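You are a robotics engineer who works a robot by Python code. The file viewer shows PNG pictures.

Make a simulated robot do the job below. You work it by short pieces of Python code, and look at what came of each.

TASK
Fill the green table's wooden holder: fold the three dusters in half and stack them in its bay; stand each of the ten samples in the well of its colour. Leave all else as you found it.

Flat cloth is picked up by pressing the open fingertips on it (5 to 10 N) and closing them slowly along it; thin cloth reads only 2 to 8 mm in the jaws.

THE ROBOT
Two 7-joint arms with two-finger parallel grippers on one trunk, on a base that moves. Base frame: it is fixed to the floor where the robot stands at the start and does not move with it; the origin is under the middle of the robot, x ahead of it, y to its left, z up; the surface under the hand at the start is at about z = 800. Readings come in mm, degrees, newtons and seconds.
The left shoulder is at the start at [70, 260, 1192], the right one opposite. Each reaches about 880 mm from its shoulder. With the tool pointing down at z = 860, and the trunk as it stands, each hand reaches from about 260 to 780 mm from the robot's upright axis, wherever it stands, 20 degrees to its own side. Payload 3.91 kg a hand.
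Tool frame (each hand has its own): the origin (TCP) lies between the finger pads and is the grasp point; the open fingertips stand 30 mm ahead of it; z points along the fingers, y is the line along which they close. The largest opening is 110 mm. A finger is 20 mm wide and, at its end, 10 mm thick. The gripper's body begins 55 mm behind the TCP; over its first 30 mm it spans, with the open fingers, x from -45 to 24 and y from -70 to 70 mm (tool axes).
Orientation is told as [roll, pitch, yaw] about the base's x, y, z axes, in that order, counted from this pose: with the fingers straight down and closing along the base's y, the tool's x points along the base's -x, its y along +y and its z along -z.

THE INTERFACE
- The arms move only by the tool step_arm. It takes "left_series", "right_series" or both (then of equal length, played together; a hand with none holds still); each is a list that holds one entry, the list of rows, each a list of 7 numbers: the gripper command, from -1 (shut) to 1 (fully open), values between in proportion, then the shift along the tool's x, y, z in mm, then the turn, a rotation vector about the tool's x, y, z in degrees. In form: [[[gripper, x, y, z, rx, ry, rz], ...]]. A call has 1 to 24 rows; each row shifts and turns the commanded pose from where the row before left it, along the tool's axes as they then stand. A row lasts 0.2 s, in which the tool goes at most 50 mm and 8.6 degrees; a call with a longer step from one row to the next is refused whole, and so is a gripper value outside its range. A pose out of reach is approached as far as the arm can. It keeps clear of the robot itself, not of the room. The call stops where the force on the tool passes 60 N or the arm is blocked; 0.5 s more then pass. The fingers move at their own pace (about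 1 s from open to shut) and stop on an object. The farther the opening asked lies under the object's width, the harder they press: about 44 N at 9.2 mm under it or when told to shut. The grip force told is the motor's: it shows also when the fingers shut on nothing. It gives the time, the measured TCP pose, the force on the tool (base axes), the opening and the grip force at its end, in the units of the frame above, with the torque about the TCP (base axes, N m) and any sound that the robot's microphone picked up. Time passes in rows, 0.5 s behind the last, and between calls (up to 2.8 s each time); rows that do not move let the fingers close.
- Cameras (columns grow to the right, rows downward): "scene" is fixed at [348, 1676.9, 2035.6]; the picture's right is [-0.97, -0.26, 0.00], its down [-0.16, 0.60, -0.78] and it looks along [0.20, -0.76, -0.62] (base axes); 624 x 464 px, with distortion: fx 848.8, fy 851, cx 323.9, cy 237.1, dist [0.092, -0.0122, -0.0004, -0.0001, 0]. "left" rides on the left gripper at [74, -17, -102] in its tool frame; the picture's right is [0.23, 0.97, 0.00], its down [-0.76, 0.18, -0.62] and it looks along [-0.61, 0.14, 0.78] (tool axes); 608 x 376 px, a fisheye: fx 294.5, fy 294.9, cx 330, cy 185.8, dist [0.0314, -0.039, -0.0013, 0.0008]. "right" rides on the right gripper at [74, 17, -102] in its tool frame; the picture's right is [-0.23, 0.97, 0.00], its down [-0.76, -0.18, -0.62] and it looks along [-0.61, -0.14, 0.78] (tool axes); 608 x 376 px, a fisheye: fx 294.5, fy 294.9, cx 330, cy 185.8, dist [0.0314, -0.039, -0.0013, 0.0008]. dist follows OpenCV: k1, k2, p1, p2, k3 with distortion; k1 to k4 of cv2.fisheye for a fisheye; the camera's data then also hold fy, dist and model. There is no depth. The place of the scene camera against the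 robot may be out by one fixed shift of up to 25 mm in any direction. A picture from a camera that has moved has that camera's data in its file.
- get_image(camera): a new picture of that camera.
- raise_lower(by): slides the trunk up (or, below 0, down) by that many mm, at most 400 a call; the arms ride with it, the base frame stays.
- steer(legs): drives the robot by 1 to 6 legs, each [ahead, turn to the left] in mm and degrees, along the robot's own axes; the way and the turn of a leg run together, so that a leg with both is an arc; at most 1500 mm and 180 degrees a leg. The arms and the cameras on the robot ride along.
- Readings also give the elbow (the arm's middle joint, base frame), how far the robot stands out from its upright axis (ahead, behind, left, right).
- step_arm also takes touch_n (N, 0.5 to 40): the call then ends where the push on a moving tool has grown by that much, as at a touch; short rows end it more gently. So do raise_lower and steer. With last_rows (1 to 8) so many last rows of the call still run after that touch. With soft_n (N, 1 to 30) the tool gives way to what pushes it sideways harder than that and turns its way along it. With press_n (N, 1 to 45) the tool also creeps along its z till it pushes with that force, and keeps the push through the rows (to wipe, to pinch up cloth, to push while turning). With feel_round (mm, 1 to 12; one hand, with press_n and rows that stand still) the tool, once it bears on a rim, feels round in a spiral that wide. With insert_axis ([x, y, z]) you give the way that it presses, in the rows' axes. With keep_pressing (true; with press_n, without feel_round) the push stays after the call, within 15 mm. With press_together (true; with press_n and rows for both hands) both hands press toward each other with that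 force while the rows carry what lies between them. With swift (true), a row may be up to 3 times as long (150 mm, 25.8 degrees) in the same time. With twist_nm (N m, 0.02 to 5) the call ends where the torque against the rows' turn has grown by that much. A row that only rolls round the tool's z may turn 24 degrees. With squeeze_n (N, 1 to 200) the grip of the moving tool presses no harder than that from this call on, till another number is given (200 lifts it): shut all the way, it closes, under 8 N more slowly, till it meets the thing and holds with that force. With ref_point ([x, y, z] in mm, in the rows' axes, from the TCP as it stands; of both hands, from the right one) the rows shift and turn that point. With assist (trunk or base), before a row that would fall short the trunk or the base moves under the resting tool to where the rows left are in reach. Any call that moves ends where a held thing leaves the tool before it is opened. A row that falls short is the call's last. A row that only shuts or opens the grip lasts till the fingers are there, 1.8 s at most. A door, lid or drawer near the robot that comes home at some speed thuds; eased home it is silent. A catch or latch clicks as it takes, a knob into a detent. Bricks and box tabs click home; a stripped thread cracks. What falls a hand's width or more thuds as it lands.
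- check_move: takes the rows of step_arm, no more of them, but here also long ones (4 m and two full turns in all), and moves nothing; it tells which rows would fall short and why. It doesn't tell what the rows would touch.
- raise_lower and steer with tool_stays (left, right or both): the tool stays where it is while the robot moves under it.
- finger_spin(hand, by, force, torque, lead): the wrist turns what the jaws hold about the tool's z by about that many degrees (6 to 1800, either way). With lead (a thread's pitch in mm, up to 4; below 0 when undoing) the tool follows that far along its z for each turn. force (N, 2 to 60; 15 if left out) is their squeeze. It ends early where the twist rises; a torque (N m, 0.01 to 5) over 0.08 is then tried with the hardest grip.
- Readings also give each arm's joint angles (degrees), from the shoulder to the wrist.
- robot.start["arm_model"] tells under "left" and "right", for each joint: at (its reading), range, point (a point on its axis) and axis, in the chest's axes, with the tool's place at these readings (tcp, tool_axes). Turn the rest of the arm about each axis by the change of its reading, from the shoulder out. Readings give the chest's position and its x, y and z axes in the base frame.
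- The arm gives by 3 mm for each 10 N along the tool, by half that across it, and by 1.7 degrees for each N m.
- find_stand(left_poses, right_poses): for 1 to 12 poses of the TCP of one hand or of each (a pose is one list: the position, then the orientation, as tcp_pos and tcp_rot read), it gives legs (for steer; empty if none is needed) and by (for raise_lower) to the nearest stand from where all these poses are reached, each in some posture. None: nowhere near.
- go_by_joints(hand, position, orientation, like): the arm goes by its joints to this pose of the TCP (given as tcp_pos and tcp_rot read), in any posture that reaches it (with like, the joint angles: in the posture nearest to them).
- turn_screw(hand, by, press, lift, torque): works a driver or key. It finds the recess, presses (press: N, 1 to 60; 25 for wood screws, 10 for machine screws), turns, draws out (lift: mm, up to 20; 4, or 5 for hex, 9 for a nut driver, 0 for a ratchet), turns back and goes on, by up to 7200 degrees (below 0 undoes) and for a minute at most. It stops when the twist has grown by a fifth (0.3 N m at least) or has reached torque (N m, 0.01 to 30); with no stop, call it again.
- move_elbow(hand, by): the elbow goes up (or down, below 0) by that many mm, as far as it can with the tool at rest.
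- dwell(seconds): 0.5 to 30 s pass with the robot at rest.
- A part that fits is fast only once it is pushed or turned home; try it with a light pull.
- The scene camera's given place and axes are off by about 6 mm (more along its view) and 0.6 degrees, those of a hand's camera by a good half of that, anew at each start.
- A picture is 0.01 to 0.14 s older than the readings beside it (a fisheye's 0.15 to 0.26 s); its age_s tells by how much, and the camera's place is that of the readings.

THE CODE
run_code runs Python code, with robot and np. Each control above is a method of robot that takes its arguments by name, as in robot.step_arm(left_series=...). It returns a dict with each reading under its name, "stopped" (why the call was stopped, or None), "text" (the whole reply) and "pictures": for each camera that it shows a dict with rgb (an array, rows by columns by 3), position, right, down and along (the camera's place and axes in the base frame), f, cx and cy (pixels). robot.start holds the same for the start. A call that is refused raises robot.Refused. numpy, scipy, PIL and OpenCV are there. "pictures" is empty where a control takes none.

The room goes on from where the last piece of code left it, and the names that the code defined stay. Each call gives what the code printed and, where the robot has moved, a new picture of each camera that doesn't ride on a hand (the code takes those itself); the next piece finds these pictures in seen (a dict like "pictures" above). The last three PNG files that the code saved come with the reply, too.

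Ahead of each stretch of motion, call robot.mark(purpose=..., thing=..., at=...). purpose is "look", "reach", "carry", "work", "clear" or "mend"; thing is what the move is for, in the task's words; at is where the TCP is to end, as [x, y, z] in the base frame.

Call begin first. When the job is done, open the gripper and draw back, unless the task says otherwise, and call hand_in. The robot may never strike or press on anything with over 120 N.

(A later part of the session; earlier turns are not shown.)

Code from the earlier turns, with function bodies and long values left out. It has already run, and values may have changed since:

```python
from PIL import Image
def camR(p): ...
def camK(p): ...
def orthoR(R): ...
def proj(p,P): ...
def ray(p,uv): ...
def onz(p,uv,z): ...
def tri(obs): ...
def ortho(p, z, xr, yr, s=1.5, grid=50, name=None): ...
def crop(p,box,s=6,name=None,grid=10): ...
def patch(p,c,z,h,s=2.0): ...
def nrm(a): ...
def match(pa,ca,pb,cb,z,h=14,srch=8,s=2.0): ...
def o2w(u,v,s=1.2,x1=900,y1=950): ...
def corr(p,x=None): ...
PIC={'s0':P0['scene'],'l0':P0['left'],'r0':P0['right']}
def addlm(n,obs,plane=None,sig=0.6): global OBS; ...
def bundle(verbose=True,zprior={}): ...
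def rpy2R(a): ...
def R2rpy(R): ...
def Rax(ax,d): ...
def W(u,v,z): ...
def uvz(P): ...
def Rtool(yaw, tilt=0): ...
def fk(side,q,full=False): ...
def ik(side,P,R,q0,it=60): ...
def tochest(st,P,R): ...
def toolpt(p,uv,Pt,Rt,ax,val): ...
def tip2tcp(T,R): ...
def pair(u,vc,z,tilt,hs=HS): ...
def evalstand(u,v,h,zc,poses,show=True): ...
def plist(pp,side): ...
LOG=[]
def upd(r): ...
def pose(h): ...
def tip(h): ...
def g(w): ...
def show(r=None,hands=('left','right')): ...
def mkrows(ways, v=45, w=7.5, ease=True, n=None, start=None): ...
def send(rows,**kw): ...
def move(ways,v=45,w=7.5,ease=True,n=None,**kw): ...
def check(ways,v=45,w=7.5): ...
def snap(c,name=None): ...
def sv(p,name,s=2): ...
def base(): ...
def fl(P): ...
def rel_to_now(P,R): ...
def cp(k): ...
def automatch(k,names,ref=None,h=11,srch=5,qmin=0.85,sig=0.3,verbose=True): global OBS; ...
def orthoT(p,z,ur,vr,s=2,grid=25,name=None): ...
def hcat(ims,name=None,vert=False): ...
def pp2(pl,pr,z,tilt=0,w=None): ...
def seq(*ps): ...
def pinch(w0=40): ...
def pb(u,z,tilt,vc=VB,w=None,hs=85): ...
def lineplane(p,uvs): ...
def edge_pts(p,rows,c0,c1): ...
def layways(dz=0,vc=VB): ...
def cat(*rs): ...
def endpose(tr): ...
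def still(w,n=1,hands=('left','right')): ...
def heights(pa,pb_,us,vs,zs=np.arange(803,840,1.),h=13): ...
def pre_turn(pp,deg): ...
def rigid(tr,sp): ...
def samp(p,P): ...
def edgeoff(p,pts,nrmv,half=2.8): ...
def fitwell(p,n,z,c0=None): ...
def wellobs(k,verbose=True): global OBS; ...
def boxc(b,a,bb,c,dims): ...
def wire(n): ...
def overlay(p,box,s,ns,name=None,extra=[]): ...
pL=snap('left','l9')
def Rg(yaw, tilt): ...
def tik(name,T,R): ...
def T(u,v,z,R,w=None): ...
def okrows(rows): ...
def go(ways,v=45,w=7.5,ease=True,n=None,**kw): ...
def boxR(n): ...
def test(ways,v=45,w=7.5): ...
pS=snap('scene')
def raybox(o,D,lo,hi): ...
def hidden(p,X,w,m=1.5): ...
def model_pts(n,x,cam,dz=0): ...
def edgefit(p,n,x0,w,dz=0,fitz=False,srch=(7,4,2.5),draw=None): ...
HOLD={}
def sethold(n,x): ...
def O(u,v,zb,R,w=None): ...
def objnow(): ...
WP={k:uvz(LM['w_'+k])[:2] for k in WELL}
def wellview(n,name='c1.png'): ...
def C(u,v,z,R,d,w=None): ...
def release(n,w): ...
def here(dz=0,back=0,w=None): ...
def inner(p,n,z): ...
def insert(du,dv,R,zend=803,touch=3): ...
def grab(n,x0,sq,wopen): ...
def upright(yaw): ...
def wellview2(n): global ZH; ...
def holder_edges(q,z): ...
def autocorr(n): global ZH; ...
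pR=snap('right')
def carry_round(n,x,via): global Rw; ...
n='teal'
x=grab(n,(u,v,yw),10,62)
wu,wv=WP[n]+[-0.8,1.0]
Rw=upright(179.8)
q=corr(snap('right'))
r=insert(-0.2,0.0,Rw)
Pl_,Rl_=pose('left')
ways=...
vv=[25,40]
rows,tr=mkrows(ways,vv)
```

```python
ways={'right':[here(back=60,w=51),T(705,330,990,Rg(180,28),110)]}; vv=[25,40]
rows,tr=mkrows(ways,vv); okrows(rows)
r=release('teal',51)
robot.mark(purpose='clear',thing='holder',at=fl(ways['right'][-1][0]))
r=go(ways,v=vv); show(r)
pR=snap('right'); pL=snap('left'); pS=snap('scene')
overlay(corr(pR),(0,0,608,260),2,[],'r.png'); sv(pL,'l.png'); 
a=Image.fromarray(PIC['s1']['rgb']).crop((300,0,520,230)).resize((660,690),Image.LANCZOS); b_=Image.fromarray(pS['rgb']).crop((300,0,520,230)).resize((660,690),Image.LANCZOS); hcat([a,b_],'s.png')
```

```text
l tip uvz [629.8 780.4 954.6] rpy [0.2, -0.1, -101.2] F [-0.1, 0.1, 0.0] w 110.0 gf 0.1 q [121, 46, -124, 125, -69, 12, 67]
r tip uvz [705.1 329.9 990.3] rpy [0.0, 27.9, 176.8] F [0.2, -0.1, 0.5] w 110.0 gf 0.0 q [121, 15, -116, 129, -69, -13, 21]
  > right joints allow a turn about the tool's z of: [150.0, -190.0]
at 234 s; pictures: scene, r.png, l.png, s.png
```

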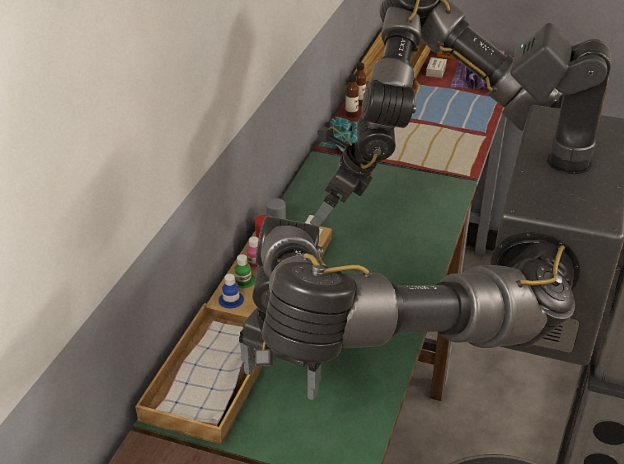

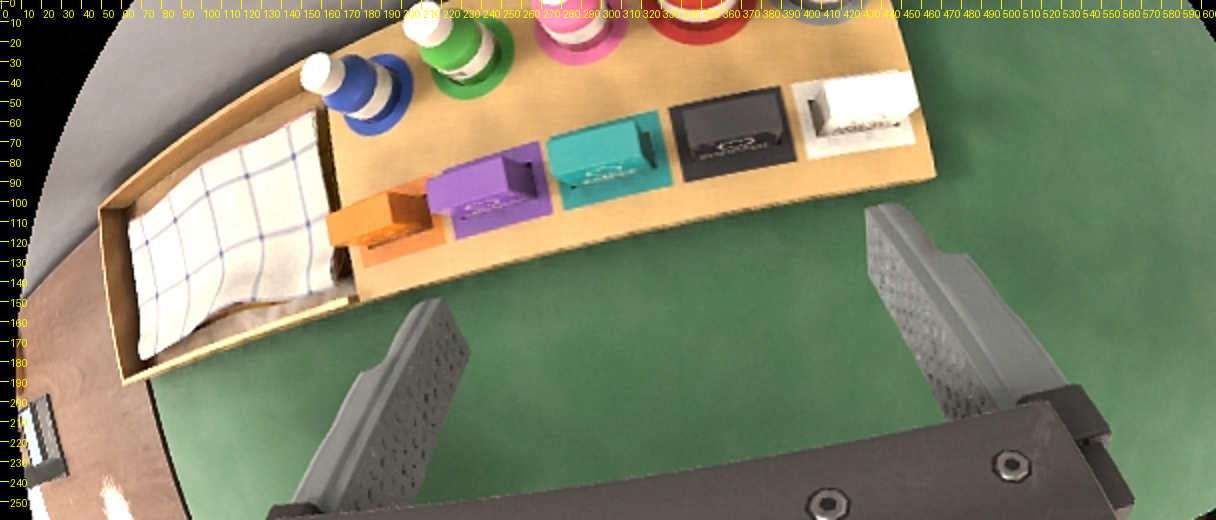

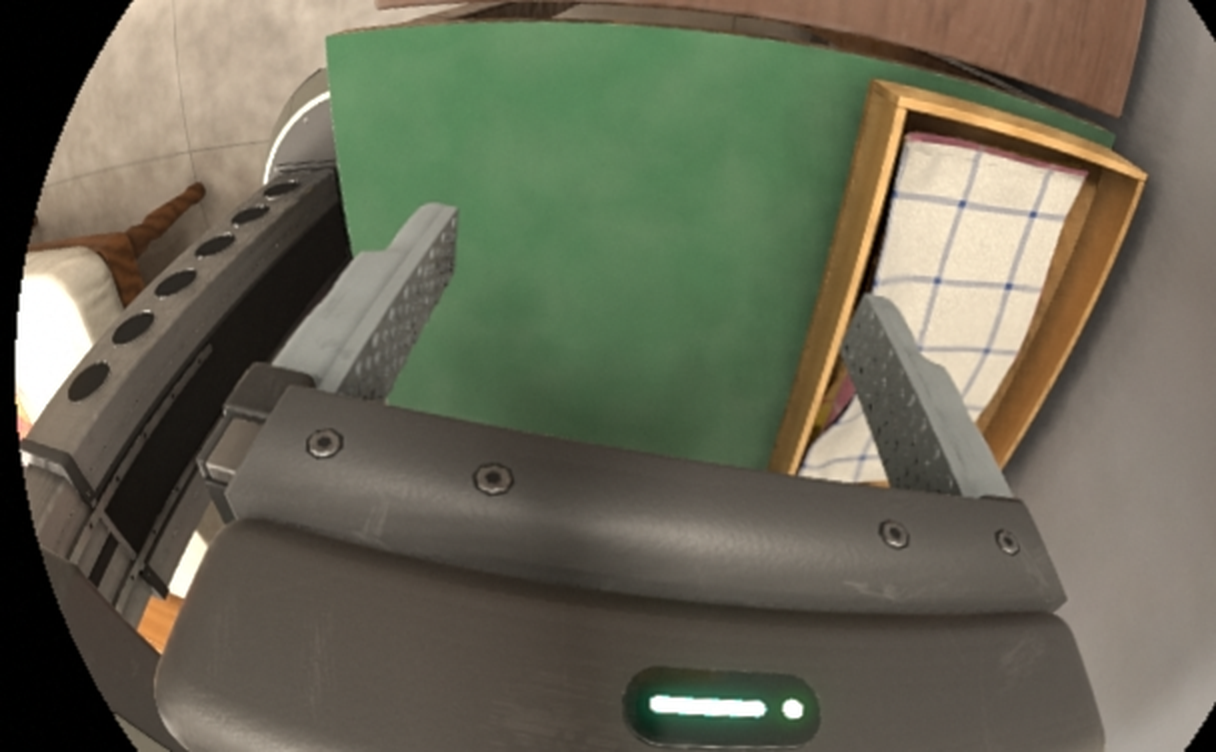

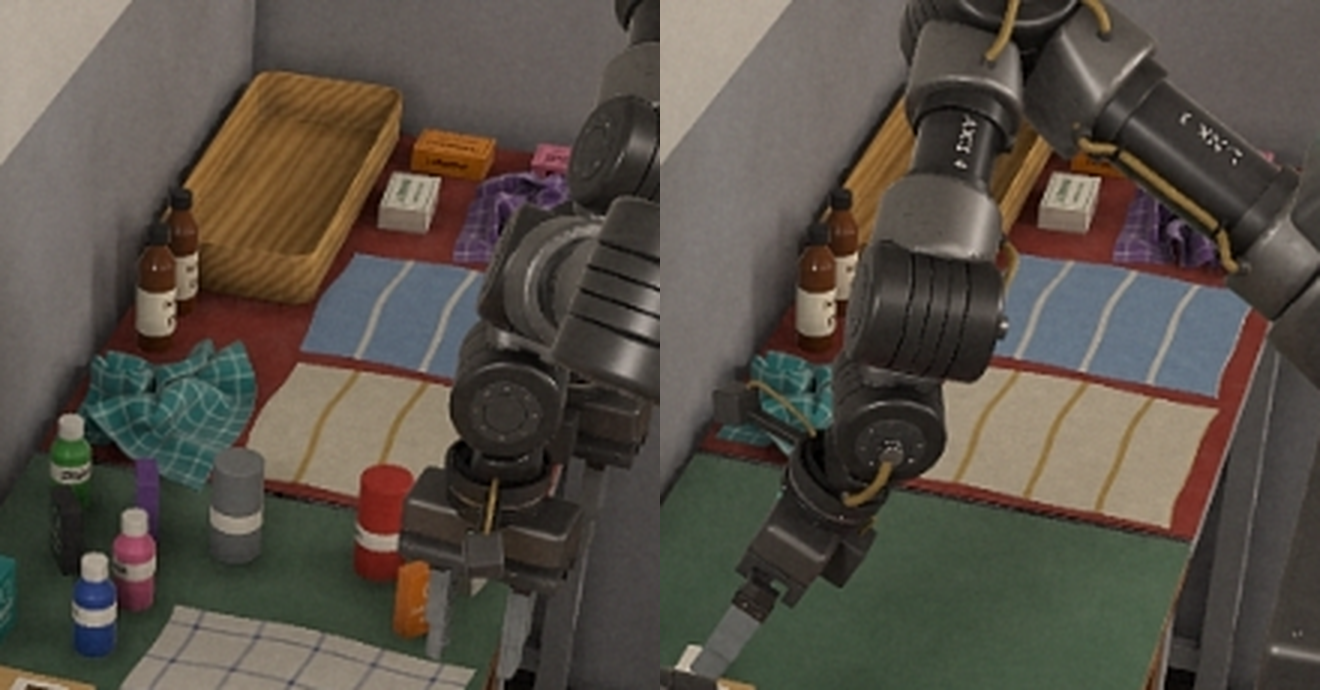

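```python
seen_l=set()
for t in LOG:
    for l in t.split('\n'):
        if not any(l.startswith(k) for k in('time_s','left_','right_','trunk travel','robot x','stands out','chest','left joints','right joints')): seen_l.add(l[:150])
print('\n'.join(sorted(seen_l)))
```

```text
right hand out of reach, approached as far as the arm can: row 3 (row 3: joint 2 at its end (1 is at the shoulder); short by 5.0 mm and 0.0 degrees)
right hand out of reach, approached as far as the arm can: row 6 (row 6: joint 2 at its end (1 is at the shoulder); short by 11.0 mm and 0.0 degrees)
stopped in row 6 (right hand): the force on the tool changed by as much as was asked; the commanded pose now lies on the row's line, as far along as t
stopped in row 8 (right hand): the force on the tool changed by as much as was asked; the commanded pose now lies on the row's line, as far along as t
stopped in row 9 (right hand): the force on the tool changed by as much as was asked; the commanded pose now lies on the row's line, as far along as t
at 234 s; pictures: none, as the robot has not moved
```

Request:
hand_in()

```text
Handed in.
```

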